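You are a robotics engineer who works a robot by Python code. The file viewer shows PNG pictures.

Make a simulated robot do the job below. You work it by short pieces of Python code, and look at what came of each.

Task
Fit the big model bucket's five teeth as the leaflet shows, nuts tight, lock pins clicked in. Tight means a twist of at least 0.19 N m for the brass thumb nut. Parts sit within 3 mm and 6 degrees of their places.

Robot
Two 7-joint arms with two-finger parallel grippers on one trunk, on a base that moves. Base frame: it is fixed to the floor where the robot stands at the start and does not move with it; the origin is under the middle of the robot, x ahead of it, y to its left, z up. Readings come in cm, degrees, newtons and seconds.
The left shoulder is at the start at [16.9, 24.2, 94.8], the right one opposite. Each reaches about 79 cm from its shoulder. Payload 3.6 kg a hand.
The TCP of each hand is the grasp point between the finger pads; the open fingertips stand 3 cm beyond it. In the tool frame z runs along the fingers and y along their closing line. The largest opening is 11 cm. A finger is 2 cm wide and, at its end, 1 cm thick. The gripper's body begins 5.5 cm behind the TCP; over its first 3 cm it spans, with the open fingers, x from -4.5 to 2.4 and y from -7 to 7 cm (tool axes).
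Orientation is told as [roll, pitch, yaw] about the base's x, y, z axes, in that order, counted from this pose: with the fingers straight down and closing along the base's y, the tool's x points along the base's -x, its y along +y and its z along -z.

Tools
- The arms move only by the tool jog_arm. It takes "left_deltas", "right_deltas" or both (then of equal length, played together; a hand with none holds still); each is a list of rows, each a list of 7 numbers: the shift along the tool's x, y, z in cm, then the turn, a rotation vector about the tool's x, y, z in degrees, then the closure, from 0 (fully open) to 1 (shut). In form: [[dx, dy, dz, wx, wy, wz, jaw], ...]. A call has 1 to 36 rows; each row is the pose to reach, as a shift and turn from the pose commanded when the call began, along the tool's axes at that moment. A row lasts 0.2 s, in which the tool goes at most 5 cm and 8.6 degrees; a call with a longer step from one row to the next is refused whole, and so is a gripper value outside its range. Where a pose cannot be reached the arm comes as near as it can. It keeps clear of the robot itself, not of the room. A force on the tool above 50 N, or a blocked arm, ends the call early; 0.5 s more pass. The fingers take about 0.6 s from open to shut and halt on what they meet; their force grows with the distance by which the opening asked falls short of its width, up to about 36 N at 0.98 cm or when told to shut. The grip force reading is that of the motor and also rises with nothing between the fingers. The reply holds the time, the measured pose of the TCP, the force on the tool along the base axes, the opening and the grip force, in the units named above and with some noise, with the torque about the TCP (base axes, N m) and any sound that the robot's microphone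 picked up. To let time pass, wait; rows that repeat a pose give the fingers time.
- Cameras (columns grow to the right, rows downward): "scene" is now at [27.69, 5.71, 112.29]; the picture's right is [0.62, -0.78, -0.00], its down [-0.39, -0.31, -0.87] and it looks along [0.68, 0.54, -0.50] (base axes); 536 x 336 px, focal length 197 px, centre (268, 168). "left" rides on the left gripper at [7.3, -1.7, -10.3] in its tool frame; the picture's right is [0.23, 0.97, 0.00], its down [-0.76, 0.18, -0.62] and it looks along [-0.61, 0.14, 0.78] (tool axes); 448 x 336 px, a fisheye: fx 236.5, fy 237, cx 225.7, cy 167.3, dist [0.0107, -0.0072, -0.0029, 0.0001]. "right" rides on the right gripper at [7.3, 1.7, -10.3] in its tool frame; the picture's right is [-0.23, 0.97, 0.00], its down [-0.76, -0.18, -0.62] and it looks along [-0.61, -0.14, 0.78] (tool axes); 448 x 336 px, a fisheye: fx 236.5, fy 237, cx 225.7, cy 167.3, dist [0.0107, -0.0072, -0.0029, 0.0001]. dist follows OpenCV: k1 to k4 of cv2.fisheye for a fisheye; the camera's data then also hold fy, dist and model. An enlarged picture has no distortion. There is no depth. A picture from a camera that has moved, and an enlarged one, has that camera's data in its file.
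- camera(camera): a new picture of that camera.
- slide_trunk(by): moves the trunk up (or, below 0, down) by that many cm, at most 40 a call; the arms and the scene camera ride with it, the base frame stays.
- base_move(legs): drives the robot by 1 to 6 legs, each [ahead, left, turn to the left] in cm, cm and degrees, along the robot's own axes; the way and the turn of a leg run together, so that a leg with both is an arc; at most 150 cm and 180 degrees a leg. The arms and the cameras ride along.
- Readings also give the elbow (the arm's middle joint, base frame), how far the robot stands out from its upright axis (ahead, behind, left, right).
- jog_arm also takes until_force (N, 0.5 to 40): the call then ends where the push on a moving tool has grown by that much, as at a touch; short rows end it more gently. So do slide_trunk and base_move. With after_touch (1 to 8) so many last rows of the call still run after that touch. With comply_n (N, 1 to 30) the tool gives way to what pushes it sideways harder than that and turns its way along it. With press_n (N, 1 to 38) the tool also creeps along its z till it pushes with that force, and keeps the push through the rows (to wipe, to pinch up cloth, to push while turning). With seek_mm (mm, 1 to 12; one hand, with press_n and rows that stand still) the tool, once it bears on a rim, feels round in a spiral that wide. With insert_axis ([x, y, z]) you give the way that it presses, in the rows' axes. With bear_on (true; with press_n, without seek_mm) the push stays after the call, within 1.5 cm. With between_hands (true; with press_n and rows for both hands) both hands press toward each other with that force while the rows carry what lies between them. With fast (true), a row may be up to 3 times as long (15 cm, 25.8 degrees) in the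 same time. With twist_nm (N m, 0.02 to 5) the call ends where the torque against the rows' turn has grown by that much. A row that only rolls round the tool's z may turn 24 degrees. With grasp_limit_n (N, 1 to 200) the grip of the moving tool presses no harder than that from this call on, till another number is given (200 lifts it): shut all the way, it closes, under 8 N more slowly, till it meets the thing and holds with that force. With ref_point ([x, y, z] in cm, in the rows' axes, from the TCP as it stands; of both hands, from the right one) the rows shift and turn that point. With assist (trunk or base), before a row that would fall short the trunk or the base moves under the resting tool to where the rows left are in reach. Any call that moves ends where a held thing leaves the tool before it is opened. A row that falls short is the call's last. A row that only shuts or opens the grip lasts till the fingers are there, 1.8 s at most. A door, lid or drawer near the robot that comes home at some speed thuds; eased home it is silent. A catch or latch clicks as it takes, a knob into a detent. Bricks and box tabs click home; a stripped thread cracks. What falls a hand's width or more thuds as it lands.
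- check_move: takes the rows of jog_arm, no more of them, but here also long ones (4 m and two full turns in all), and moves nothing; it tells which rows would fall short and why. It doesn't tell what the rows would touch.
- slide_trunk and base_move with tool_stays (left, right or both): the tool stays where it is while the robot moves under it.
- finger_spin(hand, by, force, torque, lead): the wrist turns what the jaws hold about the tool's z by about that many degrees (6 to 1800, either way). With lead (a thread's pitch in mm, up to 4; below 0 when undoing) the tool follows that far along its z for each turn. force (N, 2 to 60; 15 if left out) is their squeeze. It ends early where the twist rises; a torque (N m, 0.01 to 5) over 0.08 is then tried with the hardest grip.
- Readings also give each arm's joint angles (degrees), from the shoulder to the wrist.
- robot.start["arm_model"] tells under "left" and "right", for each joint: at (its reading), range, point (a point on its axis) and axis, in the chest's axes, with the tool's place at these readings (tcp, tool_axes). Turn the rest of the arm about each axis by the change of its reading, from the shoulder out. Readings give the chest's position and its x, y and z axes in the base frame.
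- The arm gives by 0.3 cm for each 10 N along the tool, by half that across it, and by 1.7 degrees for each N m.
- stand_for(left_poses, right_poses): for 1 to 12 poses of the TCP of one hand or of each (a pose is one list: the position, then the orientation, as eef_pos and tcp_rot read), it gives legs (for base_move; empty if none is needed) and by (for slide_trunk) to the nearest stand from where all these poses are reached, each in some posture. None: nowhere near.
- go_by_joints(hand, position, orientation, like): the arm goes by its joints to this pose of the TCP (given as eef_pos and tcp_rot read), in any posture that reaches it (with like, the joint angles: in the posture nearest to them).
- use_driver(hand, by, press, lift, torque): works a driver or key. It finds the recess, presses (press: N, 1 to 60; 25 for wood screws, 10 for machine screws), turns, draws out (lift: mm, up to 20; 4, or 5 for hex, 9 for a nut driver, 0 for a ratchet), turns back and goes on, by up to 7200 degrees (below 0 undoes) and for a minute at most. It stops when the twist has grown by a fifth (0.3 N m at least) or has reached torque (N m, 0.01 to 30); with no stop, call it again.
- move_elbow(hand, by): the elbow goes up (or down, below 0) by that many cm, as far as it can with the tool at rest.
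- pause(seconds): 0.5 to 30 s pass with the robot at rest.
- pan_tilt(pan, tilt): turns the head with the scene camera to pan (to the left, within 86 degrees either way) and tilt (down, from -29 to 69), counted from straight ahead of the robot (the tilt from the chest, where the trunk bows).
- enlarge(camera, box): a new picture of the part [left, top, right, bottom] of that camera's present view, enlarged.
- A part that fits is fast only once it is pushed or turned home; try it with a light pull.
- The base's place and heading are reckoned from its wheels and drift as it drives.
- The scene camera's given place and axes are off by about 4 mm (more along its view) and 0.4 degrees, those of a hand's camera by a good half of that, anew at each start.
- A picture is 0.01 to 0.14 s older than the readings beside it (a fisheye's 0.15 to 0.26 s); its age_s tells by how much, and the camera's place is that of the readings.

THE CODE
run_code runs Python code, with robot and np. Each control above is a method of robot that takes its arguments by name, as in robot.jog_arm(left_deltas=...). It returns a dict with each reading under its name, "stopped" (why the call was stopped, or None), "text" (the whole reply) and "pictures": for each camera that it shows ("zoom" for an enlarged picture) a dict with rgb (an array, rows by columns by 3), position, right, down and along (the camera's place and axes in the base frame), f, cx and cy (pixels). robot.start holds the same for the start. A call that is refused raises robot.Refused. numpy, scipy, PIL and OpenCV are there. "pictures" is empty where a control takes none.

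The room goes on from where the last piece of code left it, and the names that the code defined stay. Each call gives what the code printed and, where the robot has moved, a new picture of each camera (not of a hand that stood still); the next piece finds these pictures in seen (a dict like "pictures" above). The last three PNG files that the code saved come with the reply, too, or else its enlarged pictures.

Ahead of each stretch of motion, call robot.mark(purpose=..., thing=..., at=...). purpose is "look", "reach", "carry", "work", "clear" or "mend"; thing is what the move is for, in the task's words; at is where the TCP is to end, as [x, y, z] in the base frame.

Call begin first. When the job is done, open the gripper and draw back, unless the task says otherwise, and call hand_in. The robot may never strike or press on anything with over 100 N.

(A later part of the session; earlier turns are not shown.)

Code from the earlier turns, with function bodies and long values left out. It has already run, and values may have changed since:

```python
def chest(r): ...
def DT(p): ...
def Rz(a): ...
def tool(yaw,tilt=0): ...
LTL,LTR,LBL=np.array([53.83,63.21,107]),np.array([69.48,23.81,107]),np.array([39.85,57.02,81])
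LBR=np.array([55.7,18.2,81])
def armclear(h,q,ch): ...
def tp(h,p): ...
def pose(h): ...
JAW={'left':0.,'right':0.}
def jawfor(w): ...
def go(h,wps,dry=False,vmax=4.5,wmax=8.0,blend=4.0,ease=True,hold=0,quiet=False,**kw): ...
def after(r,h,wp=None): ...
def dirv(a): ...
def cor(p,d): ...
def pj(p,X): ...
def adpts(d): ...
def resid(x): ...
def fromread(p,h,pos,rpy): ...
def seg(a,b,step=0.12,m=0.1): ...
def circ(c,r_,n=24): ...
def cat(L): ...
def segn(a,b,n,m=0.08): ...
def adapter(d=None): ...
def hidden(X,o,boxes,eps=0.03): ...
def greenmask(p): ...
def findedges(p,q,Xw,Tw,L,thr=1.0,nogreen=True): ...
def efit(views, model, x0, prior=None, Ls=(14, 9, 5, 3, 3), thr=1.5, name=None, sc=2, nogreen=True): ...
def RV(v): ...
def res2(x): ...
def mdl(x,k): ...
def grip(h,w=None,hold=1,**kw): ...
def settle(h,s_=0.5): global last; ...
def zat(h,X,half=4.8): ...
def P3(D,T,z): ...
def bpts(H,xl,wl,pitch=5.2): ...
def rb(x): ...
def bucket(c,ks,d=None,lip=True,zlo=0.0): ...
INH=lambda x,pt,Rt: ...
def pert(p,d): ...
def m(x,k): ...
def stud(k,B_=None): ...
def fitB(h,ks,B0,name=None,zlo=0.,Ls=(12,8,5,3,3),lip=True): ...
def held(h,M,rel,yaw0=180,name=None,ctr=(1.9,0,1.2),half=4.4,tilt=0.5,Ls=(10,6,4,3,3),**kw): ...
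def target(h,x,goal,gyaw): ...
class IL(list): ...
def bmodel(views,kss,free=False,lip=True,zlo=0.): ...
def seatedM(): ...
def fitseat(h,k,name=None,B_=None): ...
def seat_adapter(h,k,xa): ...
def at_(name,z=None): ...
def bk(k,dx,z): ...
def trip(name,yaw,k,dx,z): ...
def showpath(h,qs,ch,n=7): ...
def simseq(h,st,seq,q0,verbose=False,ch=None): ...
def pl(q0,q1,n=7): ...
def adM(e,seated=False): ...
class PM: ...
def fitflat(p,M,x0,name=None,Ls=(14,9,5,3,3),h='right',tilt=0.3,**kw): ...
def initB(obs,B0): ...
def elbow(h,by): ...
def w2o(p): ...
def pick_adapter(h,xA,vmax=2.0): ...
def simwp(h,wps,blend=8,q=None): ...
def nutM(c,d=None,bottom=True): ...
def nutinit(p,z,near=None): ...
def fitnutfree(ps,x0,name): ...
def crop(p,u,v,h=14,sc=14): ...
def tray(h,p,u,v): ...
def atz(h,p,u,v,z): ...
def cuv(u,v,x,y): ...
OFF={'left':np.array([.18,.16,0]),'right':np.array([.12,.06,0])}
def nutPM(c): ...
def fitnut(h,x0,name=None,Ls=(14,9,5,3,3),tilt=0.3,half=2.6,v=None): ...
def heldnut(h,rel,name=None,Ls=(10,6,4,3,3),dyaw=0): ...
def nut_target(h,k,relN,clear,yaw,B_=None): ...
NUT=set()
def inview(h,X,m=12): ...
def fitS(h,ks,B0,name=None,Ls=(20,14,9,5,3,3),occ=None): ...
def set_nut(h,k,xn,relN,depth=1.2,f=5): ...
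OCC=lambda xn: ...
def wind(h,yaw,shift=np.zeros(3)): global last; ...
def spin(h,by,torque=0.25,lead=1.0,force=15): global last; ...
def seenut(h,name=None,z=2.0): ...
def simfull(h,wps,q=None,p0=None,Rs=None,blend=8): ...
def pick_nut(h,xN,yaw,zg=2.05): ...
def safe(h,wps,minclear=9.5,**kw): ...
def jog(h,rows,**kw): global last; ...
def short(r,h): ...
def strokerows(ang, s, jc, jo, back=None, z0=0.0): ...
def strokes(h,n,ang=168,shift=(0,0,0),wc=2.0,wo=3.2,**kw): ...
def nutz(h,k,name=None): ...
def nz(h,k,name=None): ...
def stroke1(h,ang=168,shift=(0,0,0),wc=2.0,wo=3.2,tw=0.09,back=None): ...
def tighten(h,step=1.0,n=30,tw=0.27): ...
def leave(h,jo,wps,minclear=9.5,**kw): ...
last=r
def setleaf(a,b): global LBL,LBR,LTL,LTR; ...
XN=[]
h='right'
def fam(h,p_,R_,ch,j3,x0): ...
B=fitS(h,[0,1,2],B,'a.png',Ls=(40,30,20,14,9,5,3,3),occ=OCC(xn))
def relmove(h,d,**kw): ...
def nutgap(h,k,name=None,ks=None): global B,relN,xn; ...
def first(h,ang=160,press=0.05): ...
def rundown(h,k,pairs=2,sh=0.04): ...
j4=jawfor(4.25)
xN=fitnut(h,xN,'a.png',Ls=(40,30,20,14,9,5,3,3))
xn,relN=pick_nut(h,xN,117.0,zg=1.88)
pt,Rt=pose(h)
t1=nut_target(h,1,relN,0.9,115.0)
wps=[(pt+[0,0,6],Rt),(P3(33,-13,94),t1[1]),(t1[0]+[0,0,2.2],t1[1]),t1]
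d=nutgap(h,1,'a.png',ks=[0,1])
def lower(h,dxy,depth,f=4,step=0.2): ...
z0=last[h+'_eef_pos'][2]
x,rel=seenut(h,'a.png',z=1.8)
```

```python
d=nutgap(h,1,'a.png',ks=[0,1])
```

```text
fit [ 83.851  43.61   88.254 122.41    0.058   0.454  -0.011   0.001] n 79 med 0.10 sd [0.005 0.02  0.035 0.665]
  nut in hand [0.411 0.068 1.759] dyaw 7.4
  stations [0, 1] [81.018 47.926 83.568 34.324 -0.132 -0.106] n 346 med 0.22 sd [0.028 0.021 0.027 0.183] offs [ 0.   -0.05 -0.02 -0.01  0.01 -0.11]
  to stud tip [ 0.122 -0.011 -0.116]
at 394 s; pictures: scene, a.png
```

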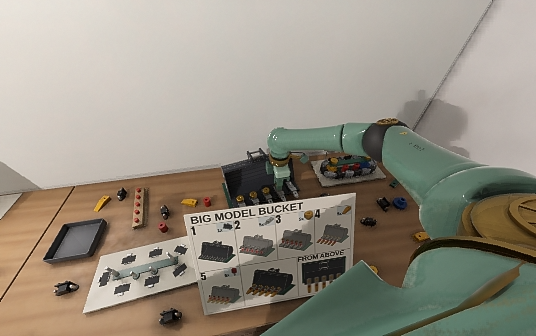

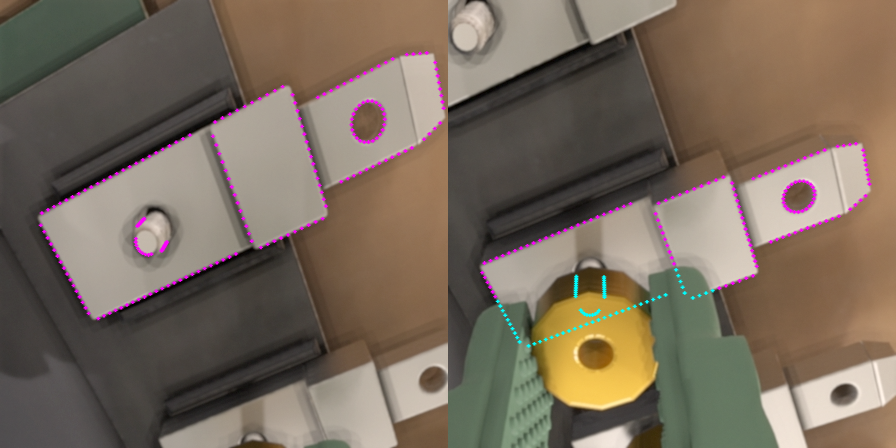

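```python
pt,Rt=pose(h); z0=last[h+'_eef_pos'][2]
rows=[[*(Rt.T@np.array([0.14,-0.05,z_])),0,0,0,1.0] for z_ in (0.1,0.0,-0.15,-0.35,-0.55,-0.75,-0.95,-1.15,-1.35,-1.5)]
r=jog(h,rows,until_force=4); short(r,h)
settle(h); print('sank',z0-last[h+'_eef_pos'][2],last[h+'_mean force'])
x,rel=seenut(h,'a.png',z=1.8); print(x[2]-B[2],x[:2]-stud(1)[:2])
```

```text
t 396.4 stop stopped in row 10 (right hand): the force on the tool changed by as much as was asked; the commanded pose now lies on the row's line, as far along as the tool got [83.91, 44.05, 88.85] [0.0, 0.0, 115.0] F [1.9, 2.0, -0.9] M [0.1, -0.02, 0.0] open 2.22 35.8 clear [12.4 21.1]
  >> stopped in row 10 (right hand): the force on the tool changed by as much as was asked; the commanded pose now lies on the row's line, as far along as the tool got
sank 1.1400000000000006 [1.81, 2.32, -1.14]
  fit [84.058 43.562 87.278 32.319  0.106  0.092 -0.011  0.001] n 77 med 0.14 sd [0.005 0.017 0.03  0.713]
  nut rel [0.433 0.072 1.725] phase 2.3
3.7104455233658626 [ 0.085 -0.037]
at 397 s; pictures: scene, right, a.png
```

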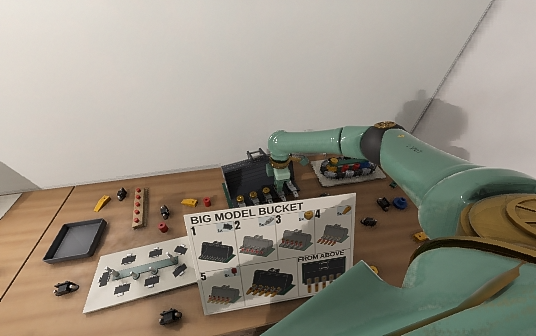

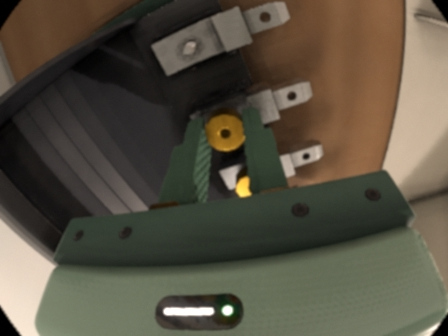

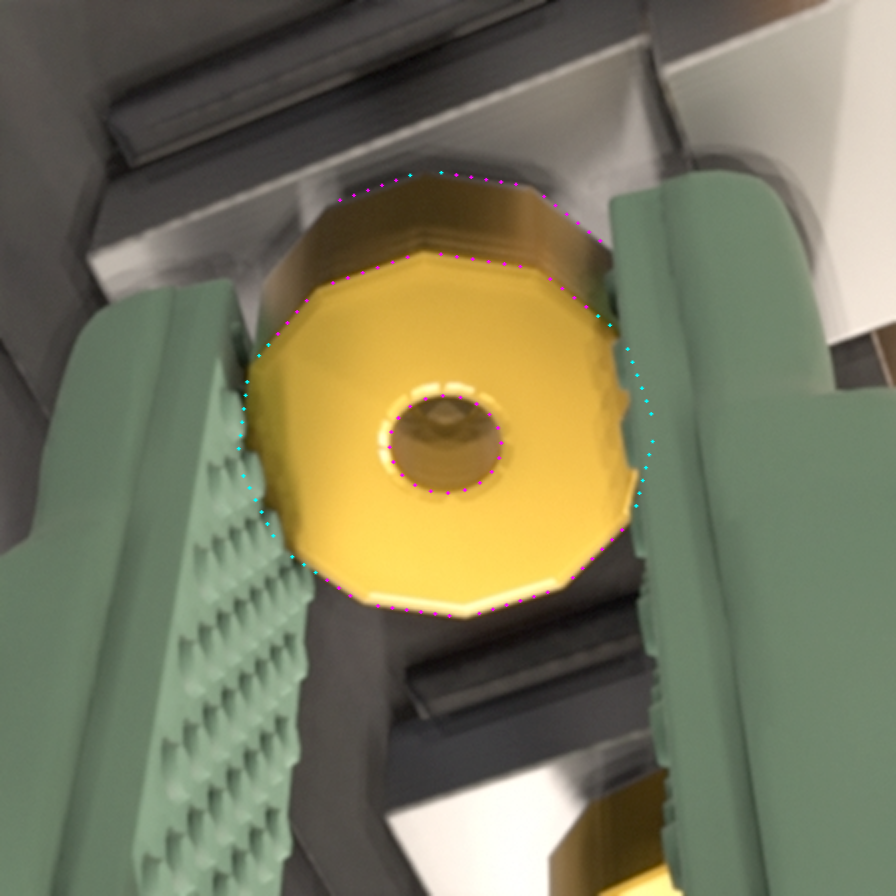

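```python
AX={'right':0.28,'left':0.25}
def first(h,rel,ang=160,press=0.05):
    pt,Rt=pose(h); F=np.array(last[h+'_mean force']); s=Rt.T@np.r_[F[:2]*0.015,0]; jc=jawfor(1.95); e=np.array([rel[0]-AX[h],0,0])
    r=jog(h,[[*(s+e-Rz(ang/7*(i+1))@e+[0,0,press+0.006*(i+1)]),0,0,ang/7*(i+1),jc] for i in range(7)],twist_nm=0.1); JAW[h]=jc; short(r,h); return r
def centre(h,rel,zt=1.95):
    pt,Rt=pose(h); return Rt@np.array([rel[0]-AX[h],0,0])+[0,0,np.clip(zt-rel[2],0,0.25)]
robot.mark(purpose='work',thing='brass thumb nut',at=[float(x) for x in last[h+'_eef_pos']])
r=first(h,rel,163,press=0.08); assert r['stopped'] is None
x,rel=nz(h,1)
r=strokes(h,2,shift=centre(h,rel,1.9)); assert r['stopped'] is None
x,rel=nz(h,1,'a.png')
```

```text
t 398.7 stop None [84.11, 43.69, 88.8] [0.1, 0.0, -48.1] F [1.9, 1.5, 1.9] M [0.04, -0.03, 0.04] open 2.28 13.2 clear [14.1 21.1]
  fit [83.752 44.071 87.144 19.654 -0.231 -0.087 -0.019 -0.005] n 73 med 0.20 sd [0.009 0.015 0.029 0.784]
  nut rel [0.465 0.086 1.663] phase 19.7
  nut top (eef) 87.14 above lip 3.57
  t 407.2 stop None [84.17, 43.71, 88.83] [-0.3, -0.5, -48.1] F [2.6, -2.4, 0.7] M [0.0, -0.1, 0.01] open 2.43 15.8 clear [13.9 21.1]
  fit [83.85  44.072 87.086 14.69  -0.196 -0.156 -0.023 -0.005] n 75 med 0.20 sd [0.008 0.014 0.028 0.739]
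  nut rel [0.396 0.084 1.873] phase 14.7
  nut top (eef) 86.96 above lip 3.39
at 407 s; pictures: scene, right, a.png
```

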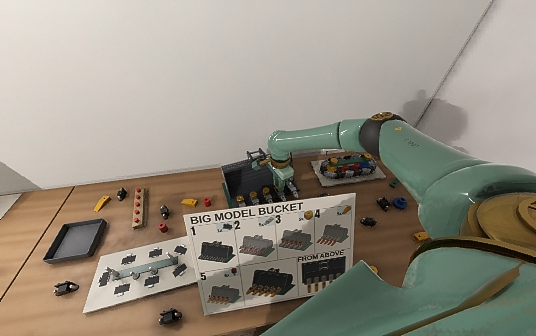

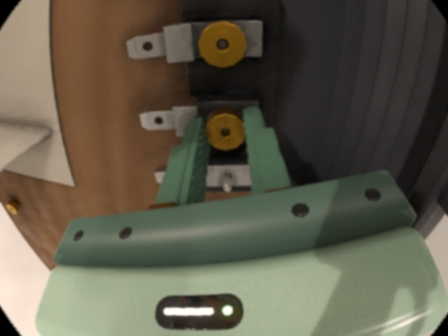

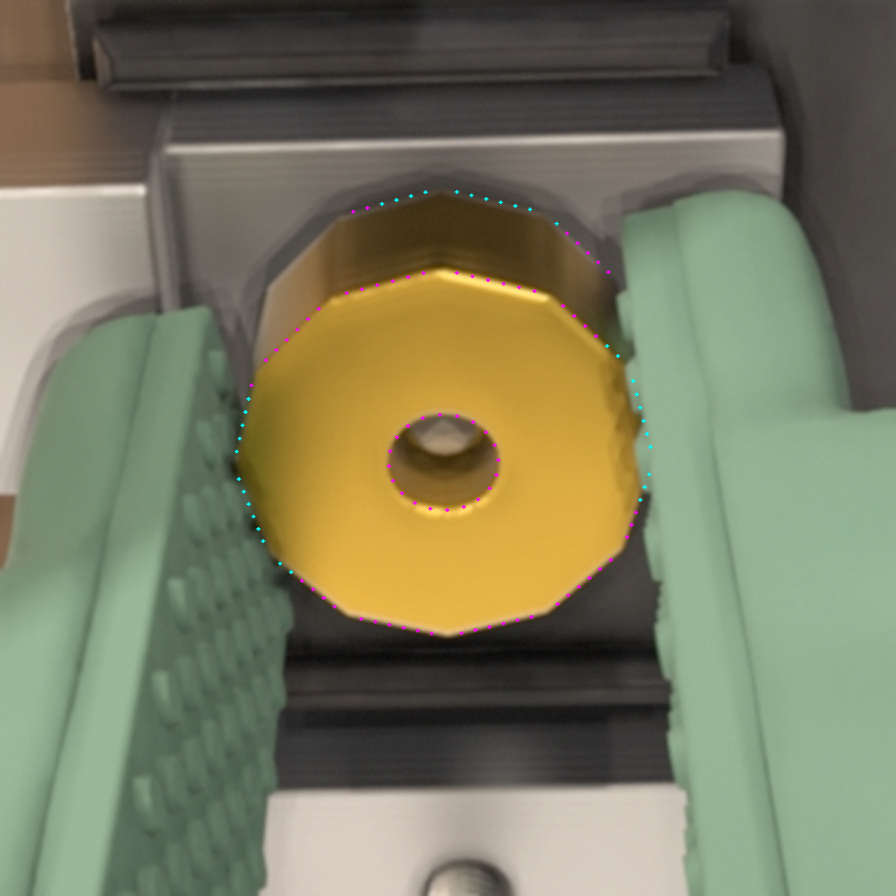

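```python
AX['right']=0.31
def rundown(h,k,pairs=2,sh=0.05,dxy=(0,0)):
    for i in range(pairs):
        r=strokes(h,2,shift=(dxy[0]*(i==0),dxy[1]*(i==0),sh)); assert r['stopped'] is None
        assert armclear(h,r[h+'_joint angles'],chest(r))[0]>10.5
    x,rel=nz(h,k)
    for i in range(5):
        r=stroke1(h,shift=(0,0,max(0,min(0.1,2.0-rel[2])) if i==0 else 0))
        if r['stopped']: break
        assert armclear(h,r[h+'_joint angles'],chest(r))[0]>10.5
    return nz(h,k,'a.png')
x,rel=rundown(h,1,dxy=(0.04,-0.05))
```

```text
t 415.7 stop None [84.13, 43.74, 88.8] [-0.4, 0.0, -48.1] F [1.9, 0.9, 0.9] M [-0.03, 0.01, 0.06] open 2.43 16.2 clear [13.8 21.1]
  t 424.2 stop None [84.0, 43.9, 88.86] [-0.2, 0.0, -48.2] F [-1.3, 2.1, -0.8] M [0.01, 0.04, 0.01] open 2.43 15.7 clear [14.1 21.1]
  fit [83.913 44.045 86.973 15.151 -0.129 -0.14  -0.01  -0.003] n 78 med 0.17 sd [0.008 0.014 0.028 0.69 ]
  nut rel [0.246 0.082 1.989] phase 15.2
  nut top (eef) 86.87 above lip 3.30
  t 429.1 stop None [84.04, 43.88, 88.85] [-0.5, -0.2, -48.4] F [1.5, -2.8, 1.6] M [-0.07, -0.02, 0.04] open 2.26 9.2 clear [14.  21.2]
  t 434.9 stop stopped in row 7 (right hand): the torque grew by the amount asked; the commanded pose is now the measured one [83.97, 43.94, 88.81] [-0.4, -0.2, -43.3] F [1.1, 0.6, 1.1] M [0.06, -0.05, 0.02] open 2.4 15.0 clear [13.9 21.1]
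  >> stopped in row 7 (right hand): the torque grew by the amount asked; the commanded pose is now the measured one
  fit [83.85  44.138 86.813 24.    -0.184 -0.179 -0.018 -0.004] n 78 med 0.18 sd [0.009 0.014 0.029 0.725]
  nut rel [0.214 0.089 2.029] phase 24.0
  nut top (eef) 86.78 above lip 3.21
at 435 s; pictures: scene, right, a.png
```

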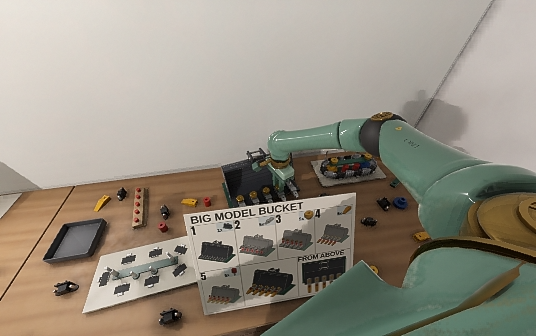

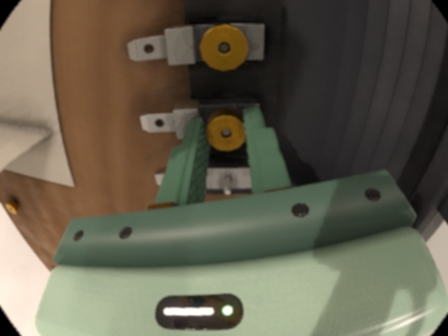

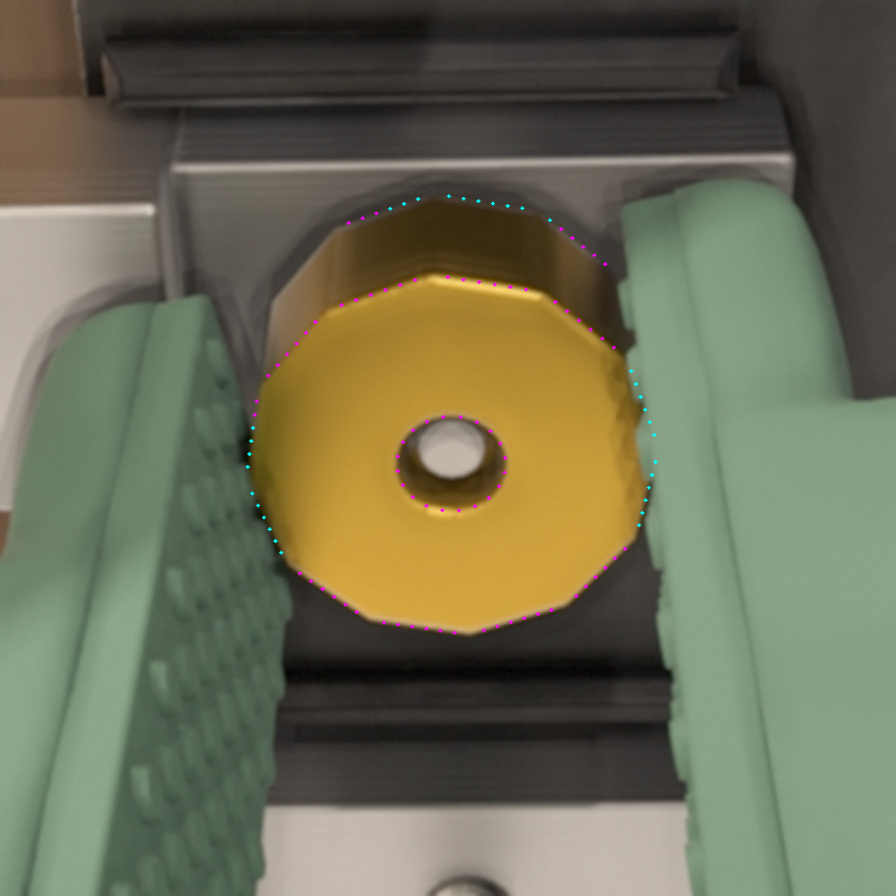

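```python
r=tighten(h,n=20)
x,rel=nz(h,1,'a.png')
```

```text
M0 [0.02, 0.03, 0.04]
  t 440.3 stop stopped in row 11 (right hand): the torque grew by the amount asked; the commanded pose is now the measured one [83.99, 43.94, 88.81] [-0.3, -0.2, -52.9] F [-0.9, -1.3, 2.1] M [-0.06, 0.12, 0.01] open 2.36 34.7 clear [14.  21.2]
  >> stopped in row 11 (right hand): the torque grew by the amount asked; the commanded pose is now the measured one
  turned 9.899999999999999
  fit [83.73  44.083 86.857 13.889 -0.197 -0.152 -0.017 -0.004] n 75 med 0.15 sd [0.007 0.016 0.029 0.716]
  nut rel [0.231 0.078 2.027] phase 13.9
  nut top (eef) 86.78 above lip 3.22
at 440 s; pictures: scene, right, a.png
```

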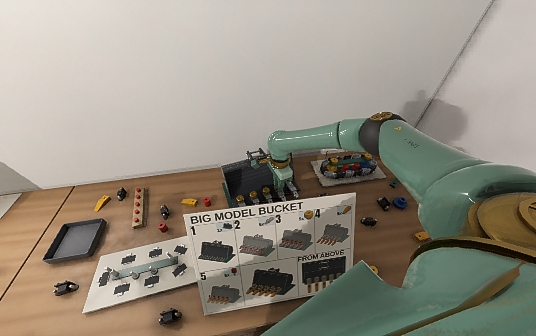

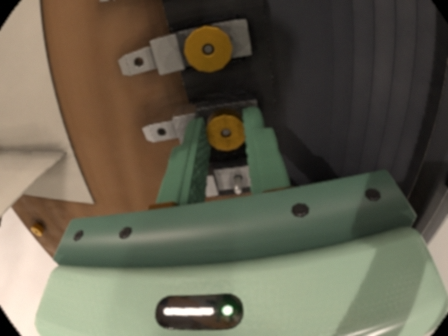

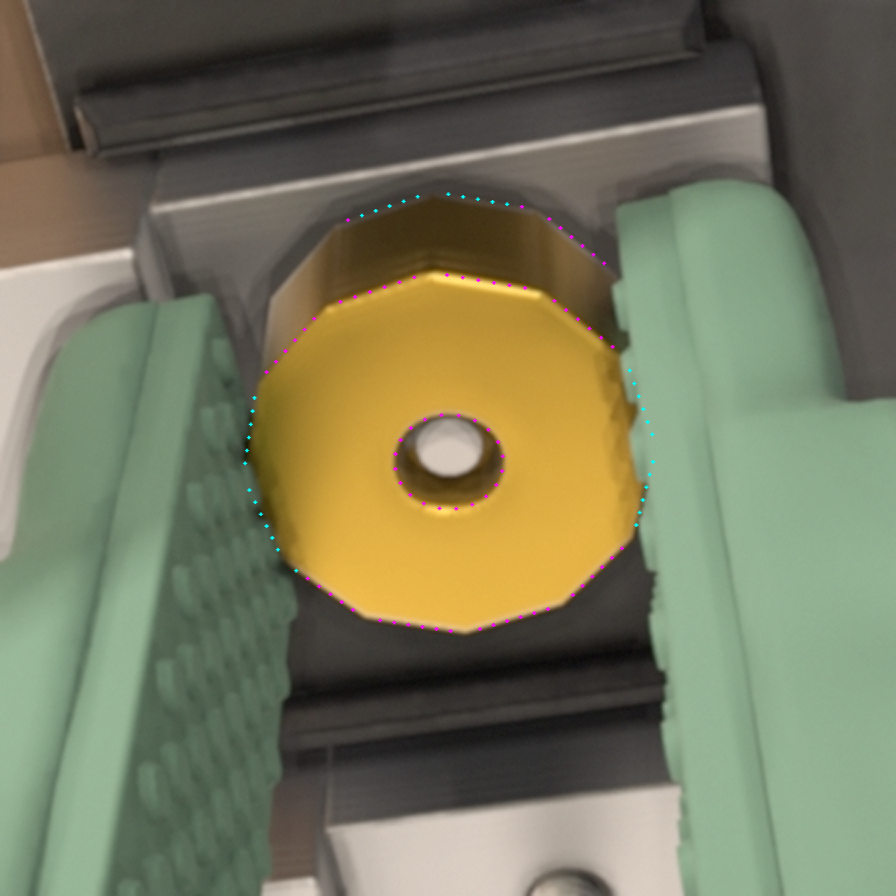

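```python
NUT.add(1); pt,Rt=pose(h)
x2=fitnut(h,np.r_[stud(2)+[0,0.1,3.15],10],None,Ls=(30,20,14,9,5,3,3)); print('nut2 vs nut1 z',x2[2]-x[2])
xN=XN[0].copy(); xN[:3]=[61.8,9.95,81.95]; print(DT(xN),DT(LBR),DT(LTR)); Rg=tool(114); gp=xN[:3]-Rg@(OFF[h]+[0,0,1.9]); hv=gp+[0,0,3.5]
robot.mark(purpose='reach',thing='brass thumb nut',at=list(gp.round(1)))
wps=[(pt+[0,0,4.5],tool(-45),j4),(P3(37,-6,94),tool(30),j4),(P3(28,-22,94),Rg,j4),(P3(8,-21,92),Rg,j4),(hv,Rg,j4)]
go(h,wps,dry=True,blend=5)
```

```text
fit [80.837 48.323 86.804 13.718 -0.112 -0.153 -0.002 -0.088] n 100 med 0.24 sd [0.002 0.003 0.016 0.565]
nut2 vs nut1 z -0.053281275585376875
[  4.533 -16.679] [ 2.218 -7.796] [17.045 -8.346]
  plan: rows 29 min clear [13.4  8.6] min margin 14 q end [  57.   98. -122.  130.   47.  -47.   -1.]
   every row is in reach
at 440 s; pictures: scene, 817_zoom.png
```

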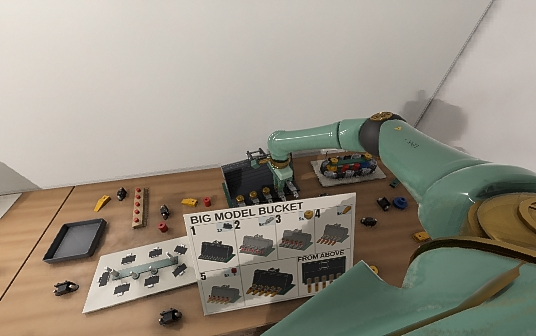

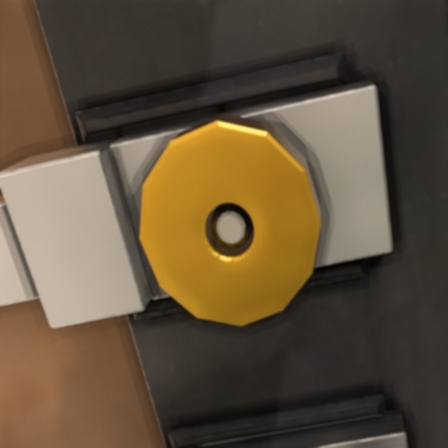

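```python
r=leave(h,jawfor(3.4),wps,blend=5,minclear=11)
settle(h); xN=fitnut(h,xN,'a.png',Ls=(40,30,20,14,9,5,3,3))
```

```text
plan 29 rows, clear [13.4  8.6] q end [  57.   98. -122.  130.   47.  -47.   -1.] every row is in reach
t 446.8 stopped None
  right [61.99, 10.01, 87.26] [-0.1, 0.0, 114.0] F [0.5, 0.8, -0.4] M [0.0, -0.01, 0.04] open 4.32 0.1 
   q [53.9, 97.8, -118.9, 129.2, 47.0, -45.8, -1.9] elbow [63.19, -6.74, 129.91] clear [13.5  8.9]
  >> right joints allow a turn about the tool's z of: [180.0, -170.0]
   exact [61.899 10.045 87.37 ] [ -0.1    -0.13  114.166] err [ 0.133 -0.153  0.02 ] [ 0.159 -0.038  0.166]
  fit [61.717 10.006 82.02   3.236  0.007  0.095  0.002 -0.001] n 110 med 0.09 sd [0.003 0.011 0.023 0.496]
at 447 s; pictures: scene, right, a.png
```

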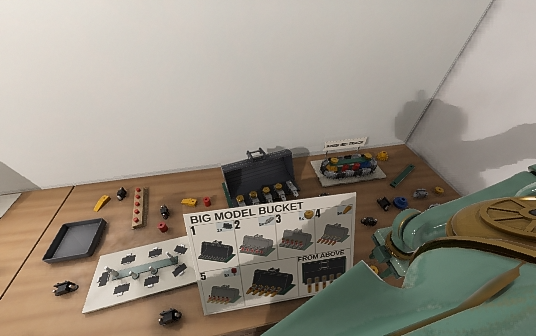

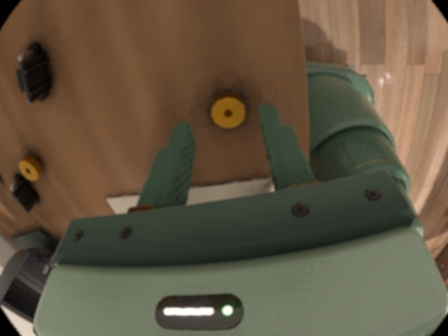

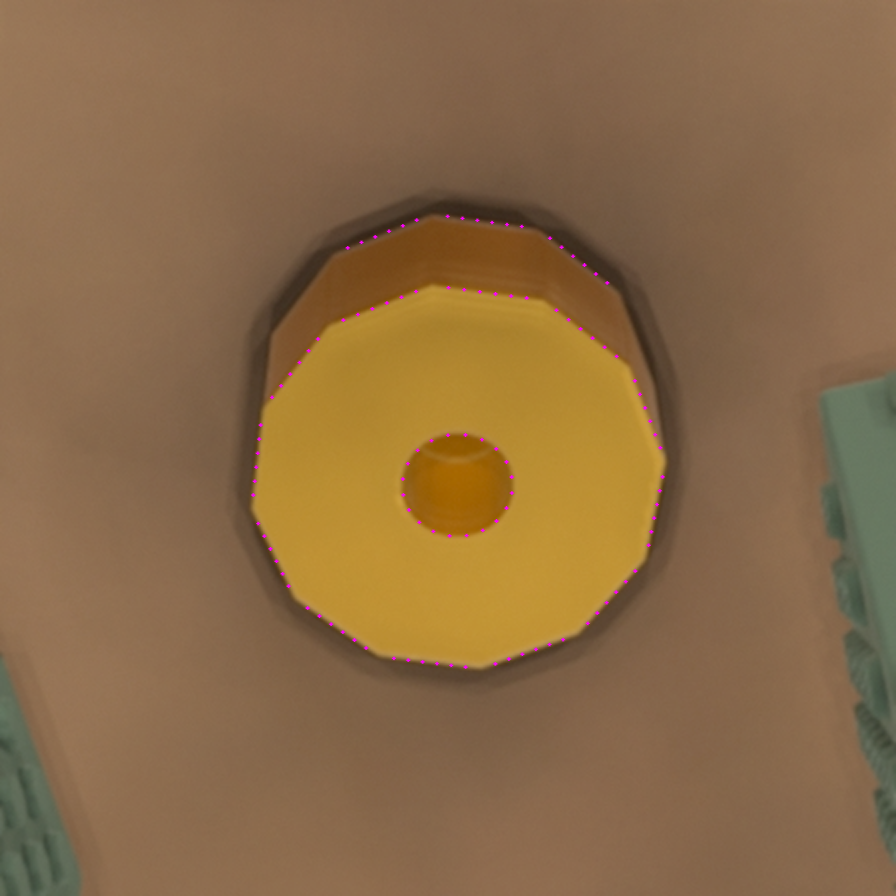

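```python
OFF['right']=np.array([0.27,0.07,0])
xn,relN=pick_nut(h,xN,115.0,zg=1.92)
pt,Rt=pose(h); t1=nut_target(h,0,relN,1.1,115.0)
robot.mark(purpose='carry',thing='brass thumb nut',at=list(t1[0].round(1)))
wps=[(P3(5,-19,89),Rt),(P3(18,-22,93),Rt),(P3(33,-15,93.5),t1[1]),(t1[0]+[0,0,2.0],t1[1]),t1]
go(h,wps,dry=True,blend=4.5)
```

```text
t 448.3 stopped None
  right [61.88, 10.41, 83.75] [0.2, 0.0, 114.9] F [0.7, 0.0, 0.1] M [-0.02, 0.01, -0.05] open 4.32 0.1 
   q [52.1, 90.5, -121.4, 123.3, 40.4, -42.6, 4.4] elbow [65.14, -4.48, 127.5] clear [12.   8.5]
  >> right joints allow a turn about the tool's z of: [160.0, -170.0]
   exact [61.901 10.427 83.905] [  0.083  -0.136 114.772] err [ 0.235  0.146 -0.035] [ 0.089  0.133 -0.228]
  fit [61.866 10.066 81.919  3.132  0.019  0.11   0.007 -0.002] n 108 med 0.09 sd [0.003 0.012 0.02  0.531]
  before grip [0.318 0.18  1.986]
t 449.3 stopped None
  right [61.91, 10.41, 83.76] [0.3, 0.0, 114.9] F [0.8, -0.1, -0.2] M [0.04, 0.04, 0.03] open 2.34 35.8 
   q [52.0, 90.5, -121.3, 123.3, 40.6, -42.6, 4.3] elbow [65.14, -4.48, 127.5] clear [12.   8.5]
  >> right joints allow a turn about the tool's z of: [160.0, -170.0]
   exact [61.939 10.431 83.911] [  0.122  -0.117 114.749]
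  fit [61.999 10.112 82.094  3.658 -0.013  0.057  0.006 -0.002] n 86 med 0.10 sd [0.004 0.016 0.028 0.618]
  nut rel [0.319 0.076 1.817] phase 3.7
  plan: rows 13 min clear [13.4  9.5] min margin 17 q end [ 69.  49. -88.  71. 103. -82. -25.]
   every row is in reach
at 449 s; pictures: scene, right, b.png, c.png
```

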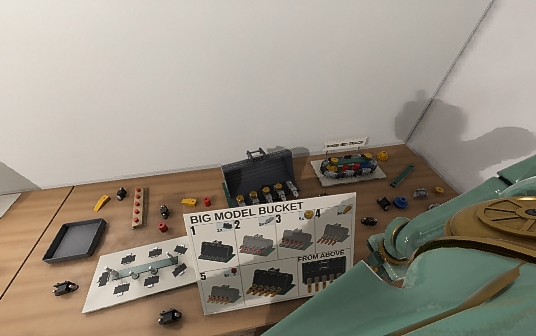

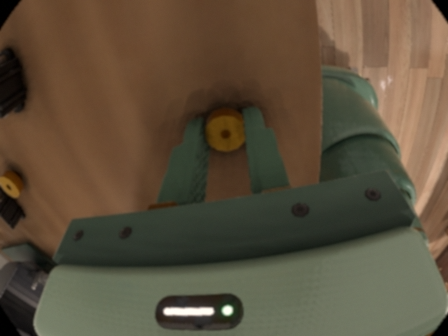

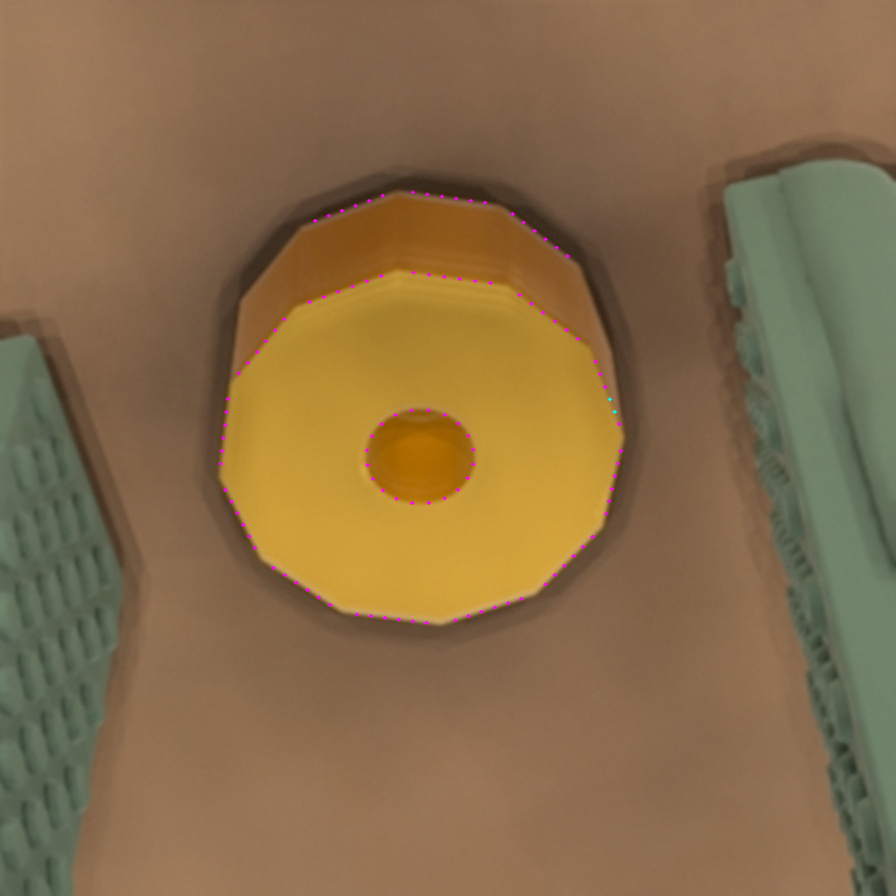

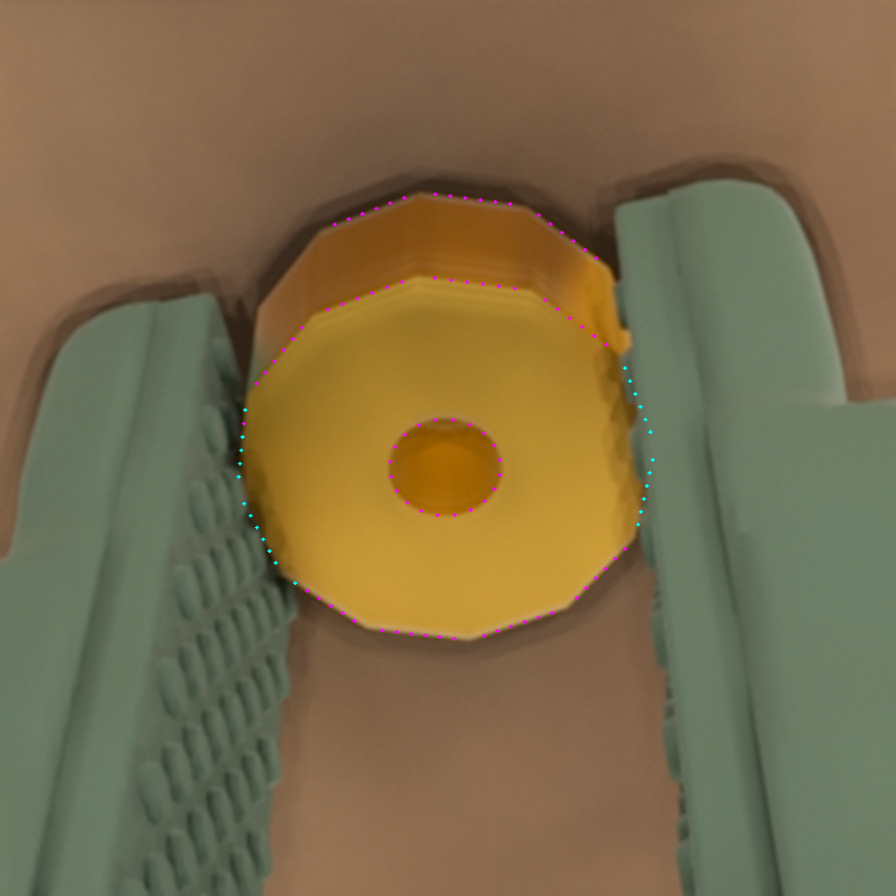

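```python
r=safe(h,wps,blend=4.5,minclear=11)
d=nutgap(h,0,'a.png',ks=[0])
```

```text
plan 13 rows, clear [13.4  9.5] q end [ 69.  49. -88.  71. 103. -82. -25.] every row is in reach
t 452.3 stopped None
  right [86.54, 39.63, 90.9] [-0.3, 0.2, 115.4] F [0.0, 0.2, -2.2] M [-0.03, 0.03, 0.03] open 2.34 35.9 
   q [69.5, 49.3, -88.9, 72.1, 102.8, -81.3, -24.6] elbow [73.61, 15.87, 120.71] clear [14.  21.8]
  >> right joints allow a turn about the tool's z of: [200.0, -140.0]
   exact [86.52  39.554 90.919] [ -0.287   0.153 115.265] err [-0.342 -0.038 -0.135] [-0.017 -0.324  0.266]
  fit [ 86.588  39.239  89.094 124.089   0.276  -0.166  -0.012  -0.   ] n 82 med 0.12 sd [0.005 0.019 0.035 0.663]
  nut in hand [0.314 0.075 1.846] dyaw 8.8
  stations [0] [81.128 47.93  83.604 33.943  0.067 -0.124] n 155 med 0.14 sd [0.049 0.045 0.043 0.313] offs [ 0.02 -0.02 -0.  ]
  to stud tip [ 0.392 -0.003 -0.919]
at 453 s; pictures: scene, right, a.png
```

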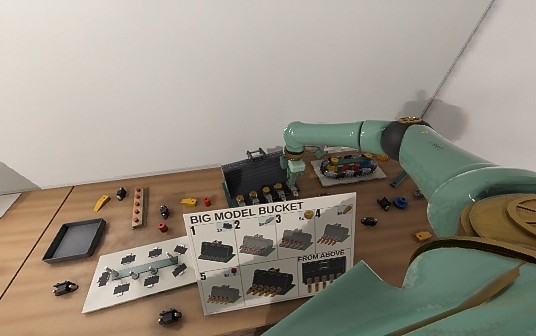

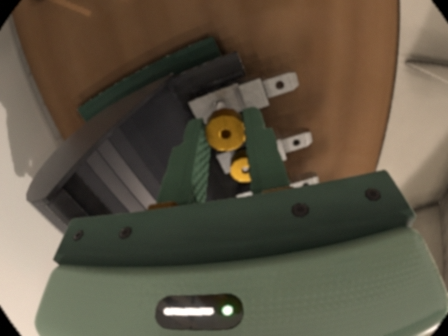

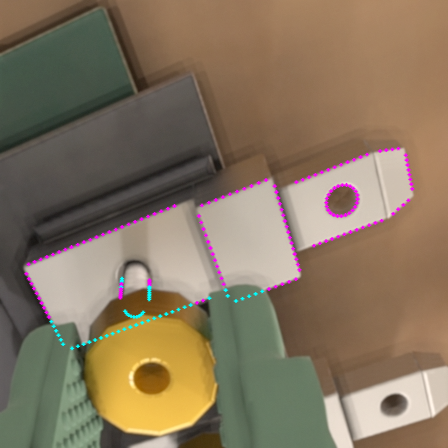

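```python
r=relmove(h,d*[0.85,1,1]+[0,0,0.4],vmax=1.0)
d=nutgap(h,0,'a.png',ks=[0])
```

```text
t 453.4 stopped None
  right [86.93, 39.48, 90.29] [-0.3, 0.2, 115.4] F [0.5, -0.7, -0.6] M [0.01, -0.02, 0.02] open 2.34 36.1 
   q [68.9, 48.6, -88.6, 70.2, 102.7, -80.6, -26.2] elbow [73.36, 16.43, 120.42] clear [13.6 22.1]
  >> right joints allow a turn about the tool's z of: [200.0, -140.0]
   exact [86.941 39.656 90.436] [ -0.307  -0.053 115.395] err [0.097 0.103 0.016] [0.187 0.086 0.116]
  fit [ 86.986  39.323  88.609 124.242   0.417  -0.     -0.014  -0.   ] n 82 med 0.13 sd [0.005 0.02  0.034 0.656]
  nut in hand [0.321 0.077 1.833] dyaw 8.8
  stations [0] [81.119 48.075 83.7   34.108  0.034 -0.035] n 134 med 0.12 sd [0.058 0.045 0.045 0.315] offs [-0.  0. -0.]
  to stud tip [ 0.009  0.075 -0.339]
at 454 s; pictures: scene, right, a.png
```

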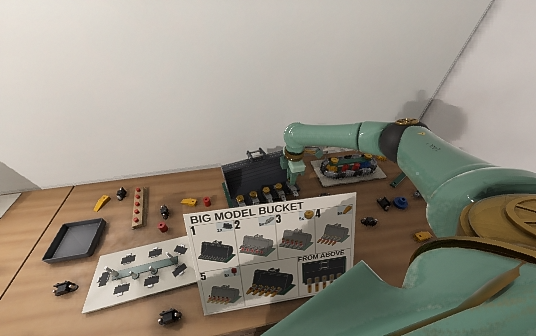

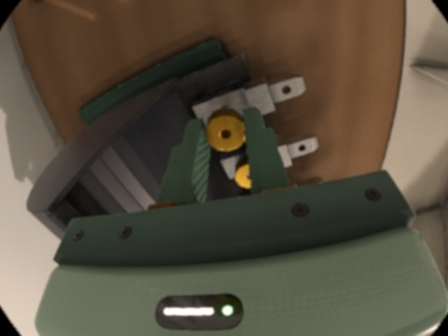

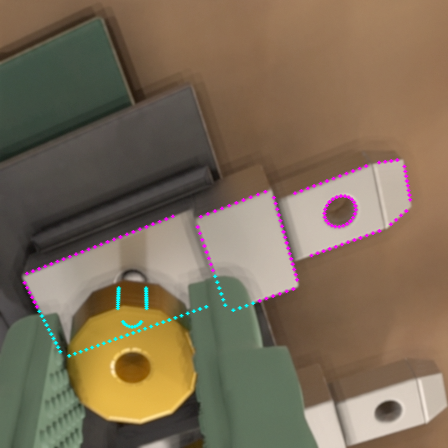

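```python
z0=last[h+'_eef_pos'][2]
r=lower(h,d[:2]+[0.02,-0.04],-d[2]+1.45)
settle(h); print('sank below tip',z0+d[2]-last[h+'_eef_pos'][2],last[h+'_mean force'])
x,rel=seenut(h,'a.png',z=1.83); print(x[2]-B[2],x[:2]-stud(0)[:2])
```

```text
t 456.2 stop stopped in row 9 (right hand): the force on the tool changed by as much as was asked; the commanded pose now lies on the row's line, as far along as the tool got [86.87, 39.52, 88.91] [-0.2, 0.2, 115.4] F [-0.4, -1.2, -0.3] M [-0.07, 0.05, 0.02] open 2.34 36.1 clear [12.7 22.1]
  >> stopped in row 9 (right hand): the force on the tool changed by as much as was asked; the commanded pose now lies on the row's line, as far along as the tool got
sank below tip 1.0410961542088017 [-2.08, -2.42, 1.5]
  fit [87.022 39.171 87.185 34.925  0.058  0.074 -0.002  0.   ] n 83 med 0.14 sd [0.004 0.016 0.029 0.669]
  nut rel [0.335 0.072 1.838] phase 4.9
3.484734643961602 [ 0.026 -0.227]
at 457 s; pictures: scene, right, a.png
```

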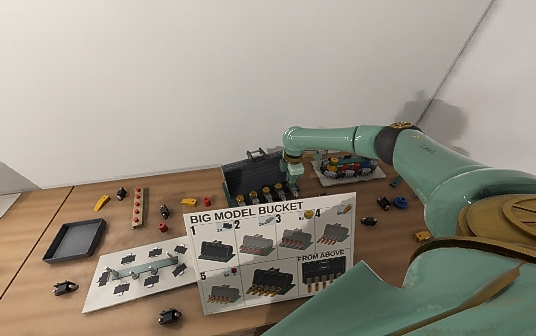

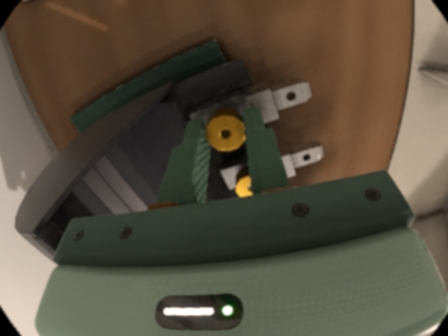

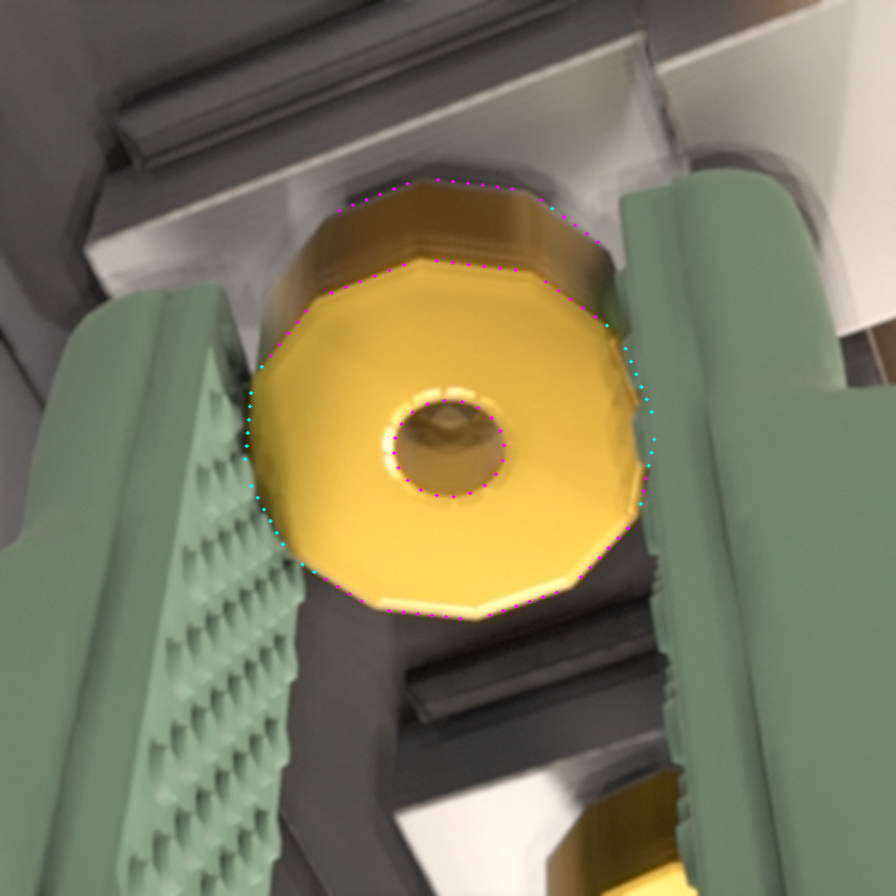

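```python
robot.mark(purpose='work',thing='brass thumb nut',at=[float(x) for x in last[h+'_eef_pos']])
r=first(h,rel,163,press=0.05); assert r['stopped'] is None
x,rel=nz(h,0)
r=strokes(h,2,shift=(0,0,0.13)); assert r['stopped'] is None
x,rel=nz(h,0)
assert armclear(h,r[h+'_joint angles'],chest(r))[0]>11
x,rel=rundown(h,0)
```

```text
t 459.4 stop None [87.05, 39.37, 88.98] [0.0, -0.3, -47.9] F [3.1, -2.3, 2.2] M [-0.08, -0.04, 0.03] open 2.28 11.4 clear [14.1 22.2]
  fit [86.755 39.763 87.169 34.896 -0.071 -0.148 -0.015 -0.006] n 69 med 0.28 sd [0.009 0.015 0.029 0.745]
  nut rel [0.417 0.077 1.785] phase 4.9
  nut top (eef) 87.19 above lip 3.49
  t 467.9 stop None [86.92, 39.51, 88.85] [0.0, -0.4, -48.1] F [-0.5, 0.5, 0.2] M [-0.05, 0.11, 0.01] open 2.25 11.3 clear [14. 22.]
  fit [86.902 39.914 87.082 18.932 -0.119 -0.188 -0.022 -0.007] n 68 med 0.28 sd [0.01  0.017 0.032 0.845]
  nut rel [0.292 0.087 1.833] phase 18.9
  nut top (eef) 87.02 above lip 3.32
  t 476.4 stop None [87.15, 39.32, 88.83] [-0.2, -0.6, -48.0] F [1.1, -5.4, 1.7] M [-0.09, -0.03, 0.05] open 2.25 10.9 clear [14.  22.2]
  t 485.1 stop None [86.88, 39.69, 88.77] [-0.2, -0.2, -47.8] F [-3.4, -1.4, 1.9] M [-0.08, 0.06, 0.02] open 2.25 11.2 clear [13.7 22. ]
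  fit [ 86.746  39.733  86.987 -10.203  -0.16   -0.107  -0.023  -0.005] n 70 med 0.17 sd [0.009 0.016 0.031 0.807]
  nut rel [0.263 0.08  2.001] phase 19.8
  nut top (eef) 86.77 above lip 3.07
  t 489.6 stop None [86.83, 39.52, 88.54] [0.2, -0.5, -47.7] F [-1.7, -0.7, -0.2] M [-0.04, 0.01, -0.01] open 2.37 13.5 clear [13.9 22.1]
  t 494.1 stop None [86.98, 39.45, 88.79] [-0.1, -0.2, -47.9] F [-0.8, -3.6, 1.8] M [-0.07, 0.01, 0.07] open 2.42 16.5 clear [13.8 22.3]
  t 498.0 stop stopped in row 3 (right hand): the torque grew by the amount asked; the commanded pose is now the measured one [86.9, 39.57, 88.73] [-0.3, -0.1, 89.4] F [0.9, -0.2, -0.1] M [0.05, 0.0, -0.05] open 2.28 10.4 clear [12.8 22.2]
  >> stopped in row 3 (right hand): the torque grew by the amount asked; the commanded pose is now the measured one
  fit [86.913 39.128 86.872  2.913  0.127  0.044 -0.001 -0.001] n 89 med 0.11 sd [0.004 0.014 0.026 0.615]
  nut rel [0.467 0.077 2.092] phase 2.9
  nut top (eef) 86.64 above lip 2.94
at 498 s; pictures: scene, right, a.png
```

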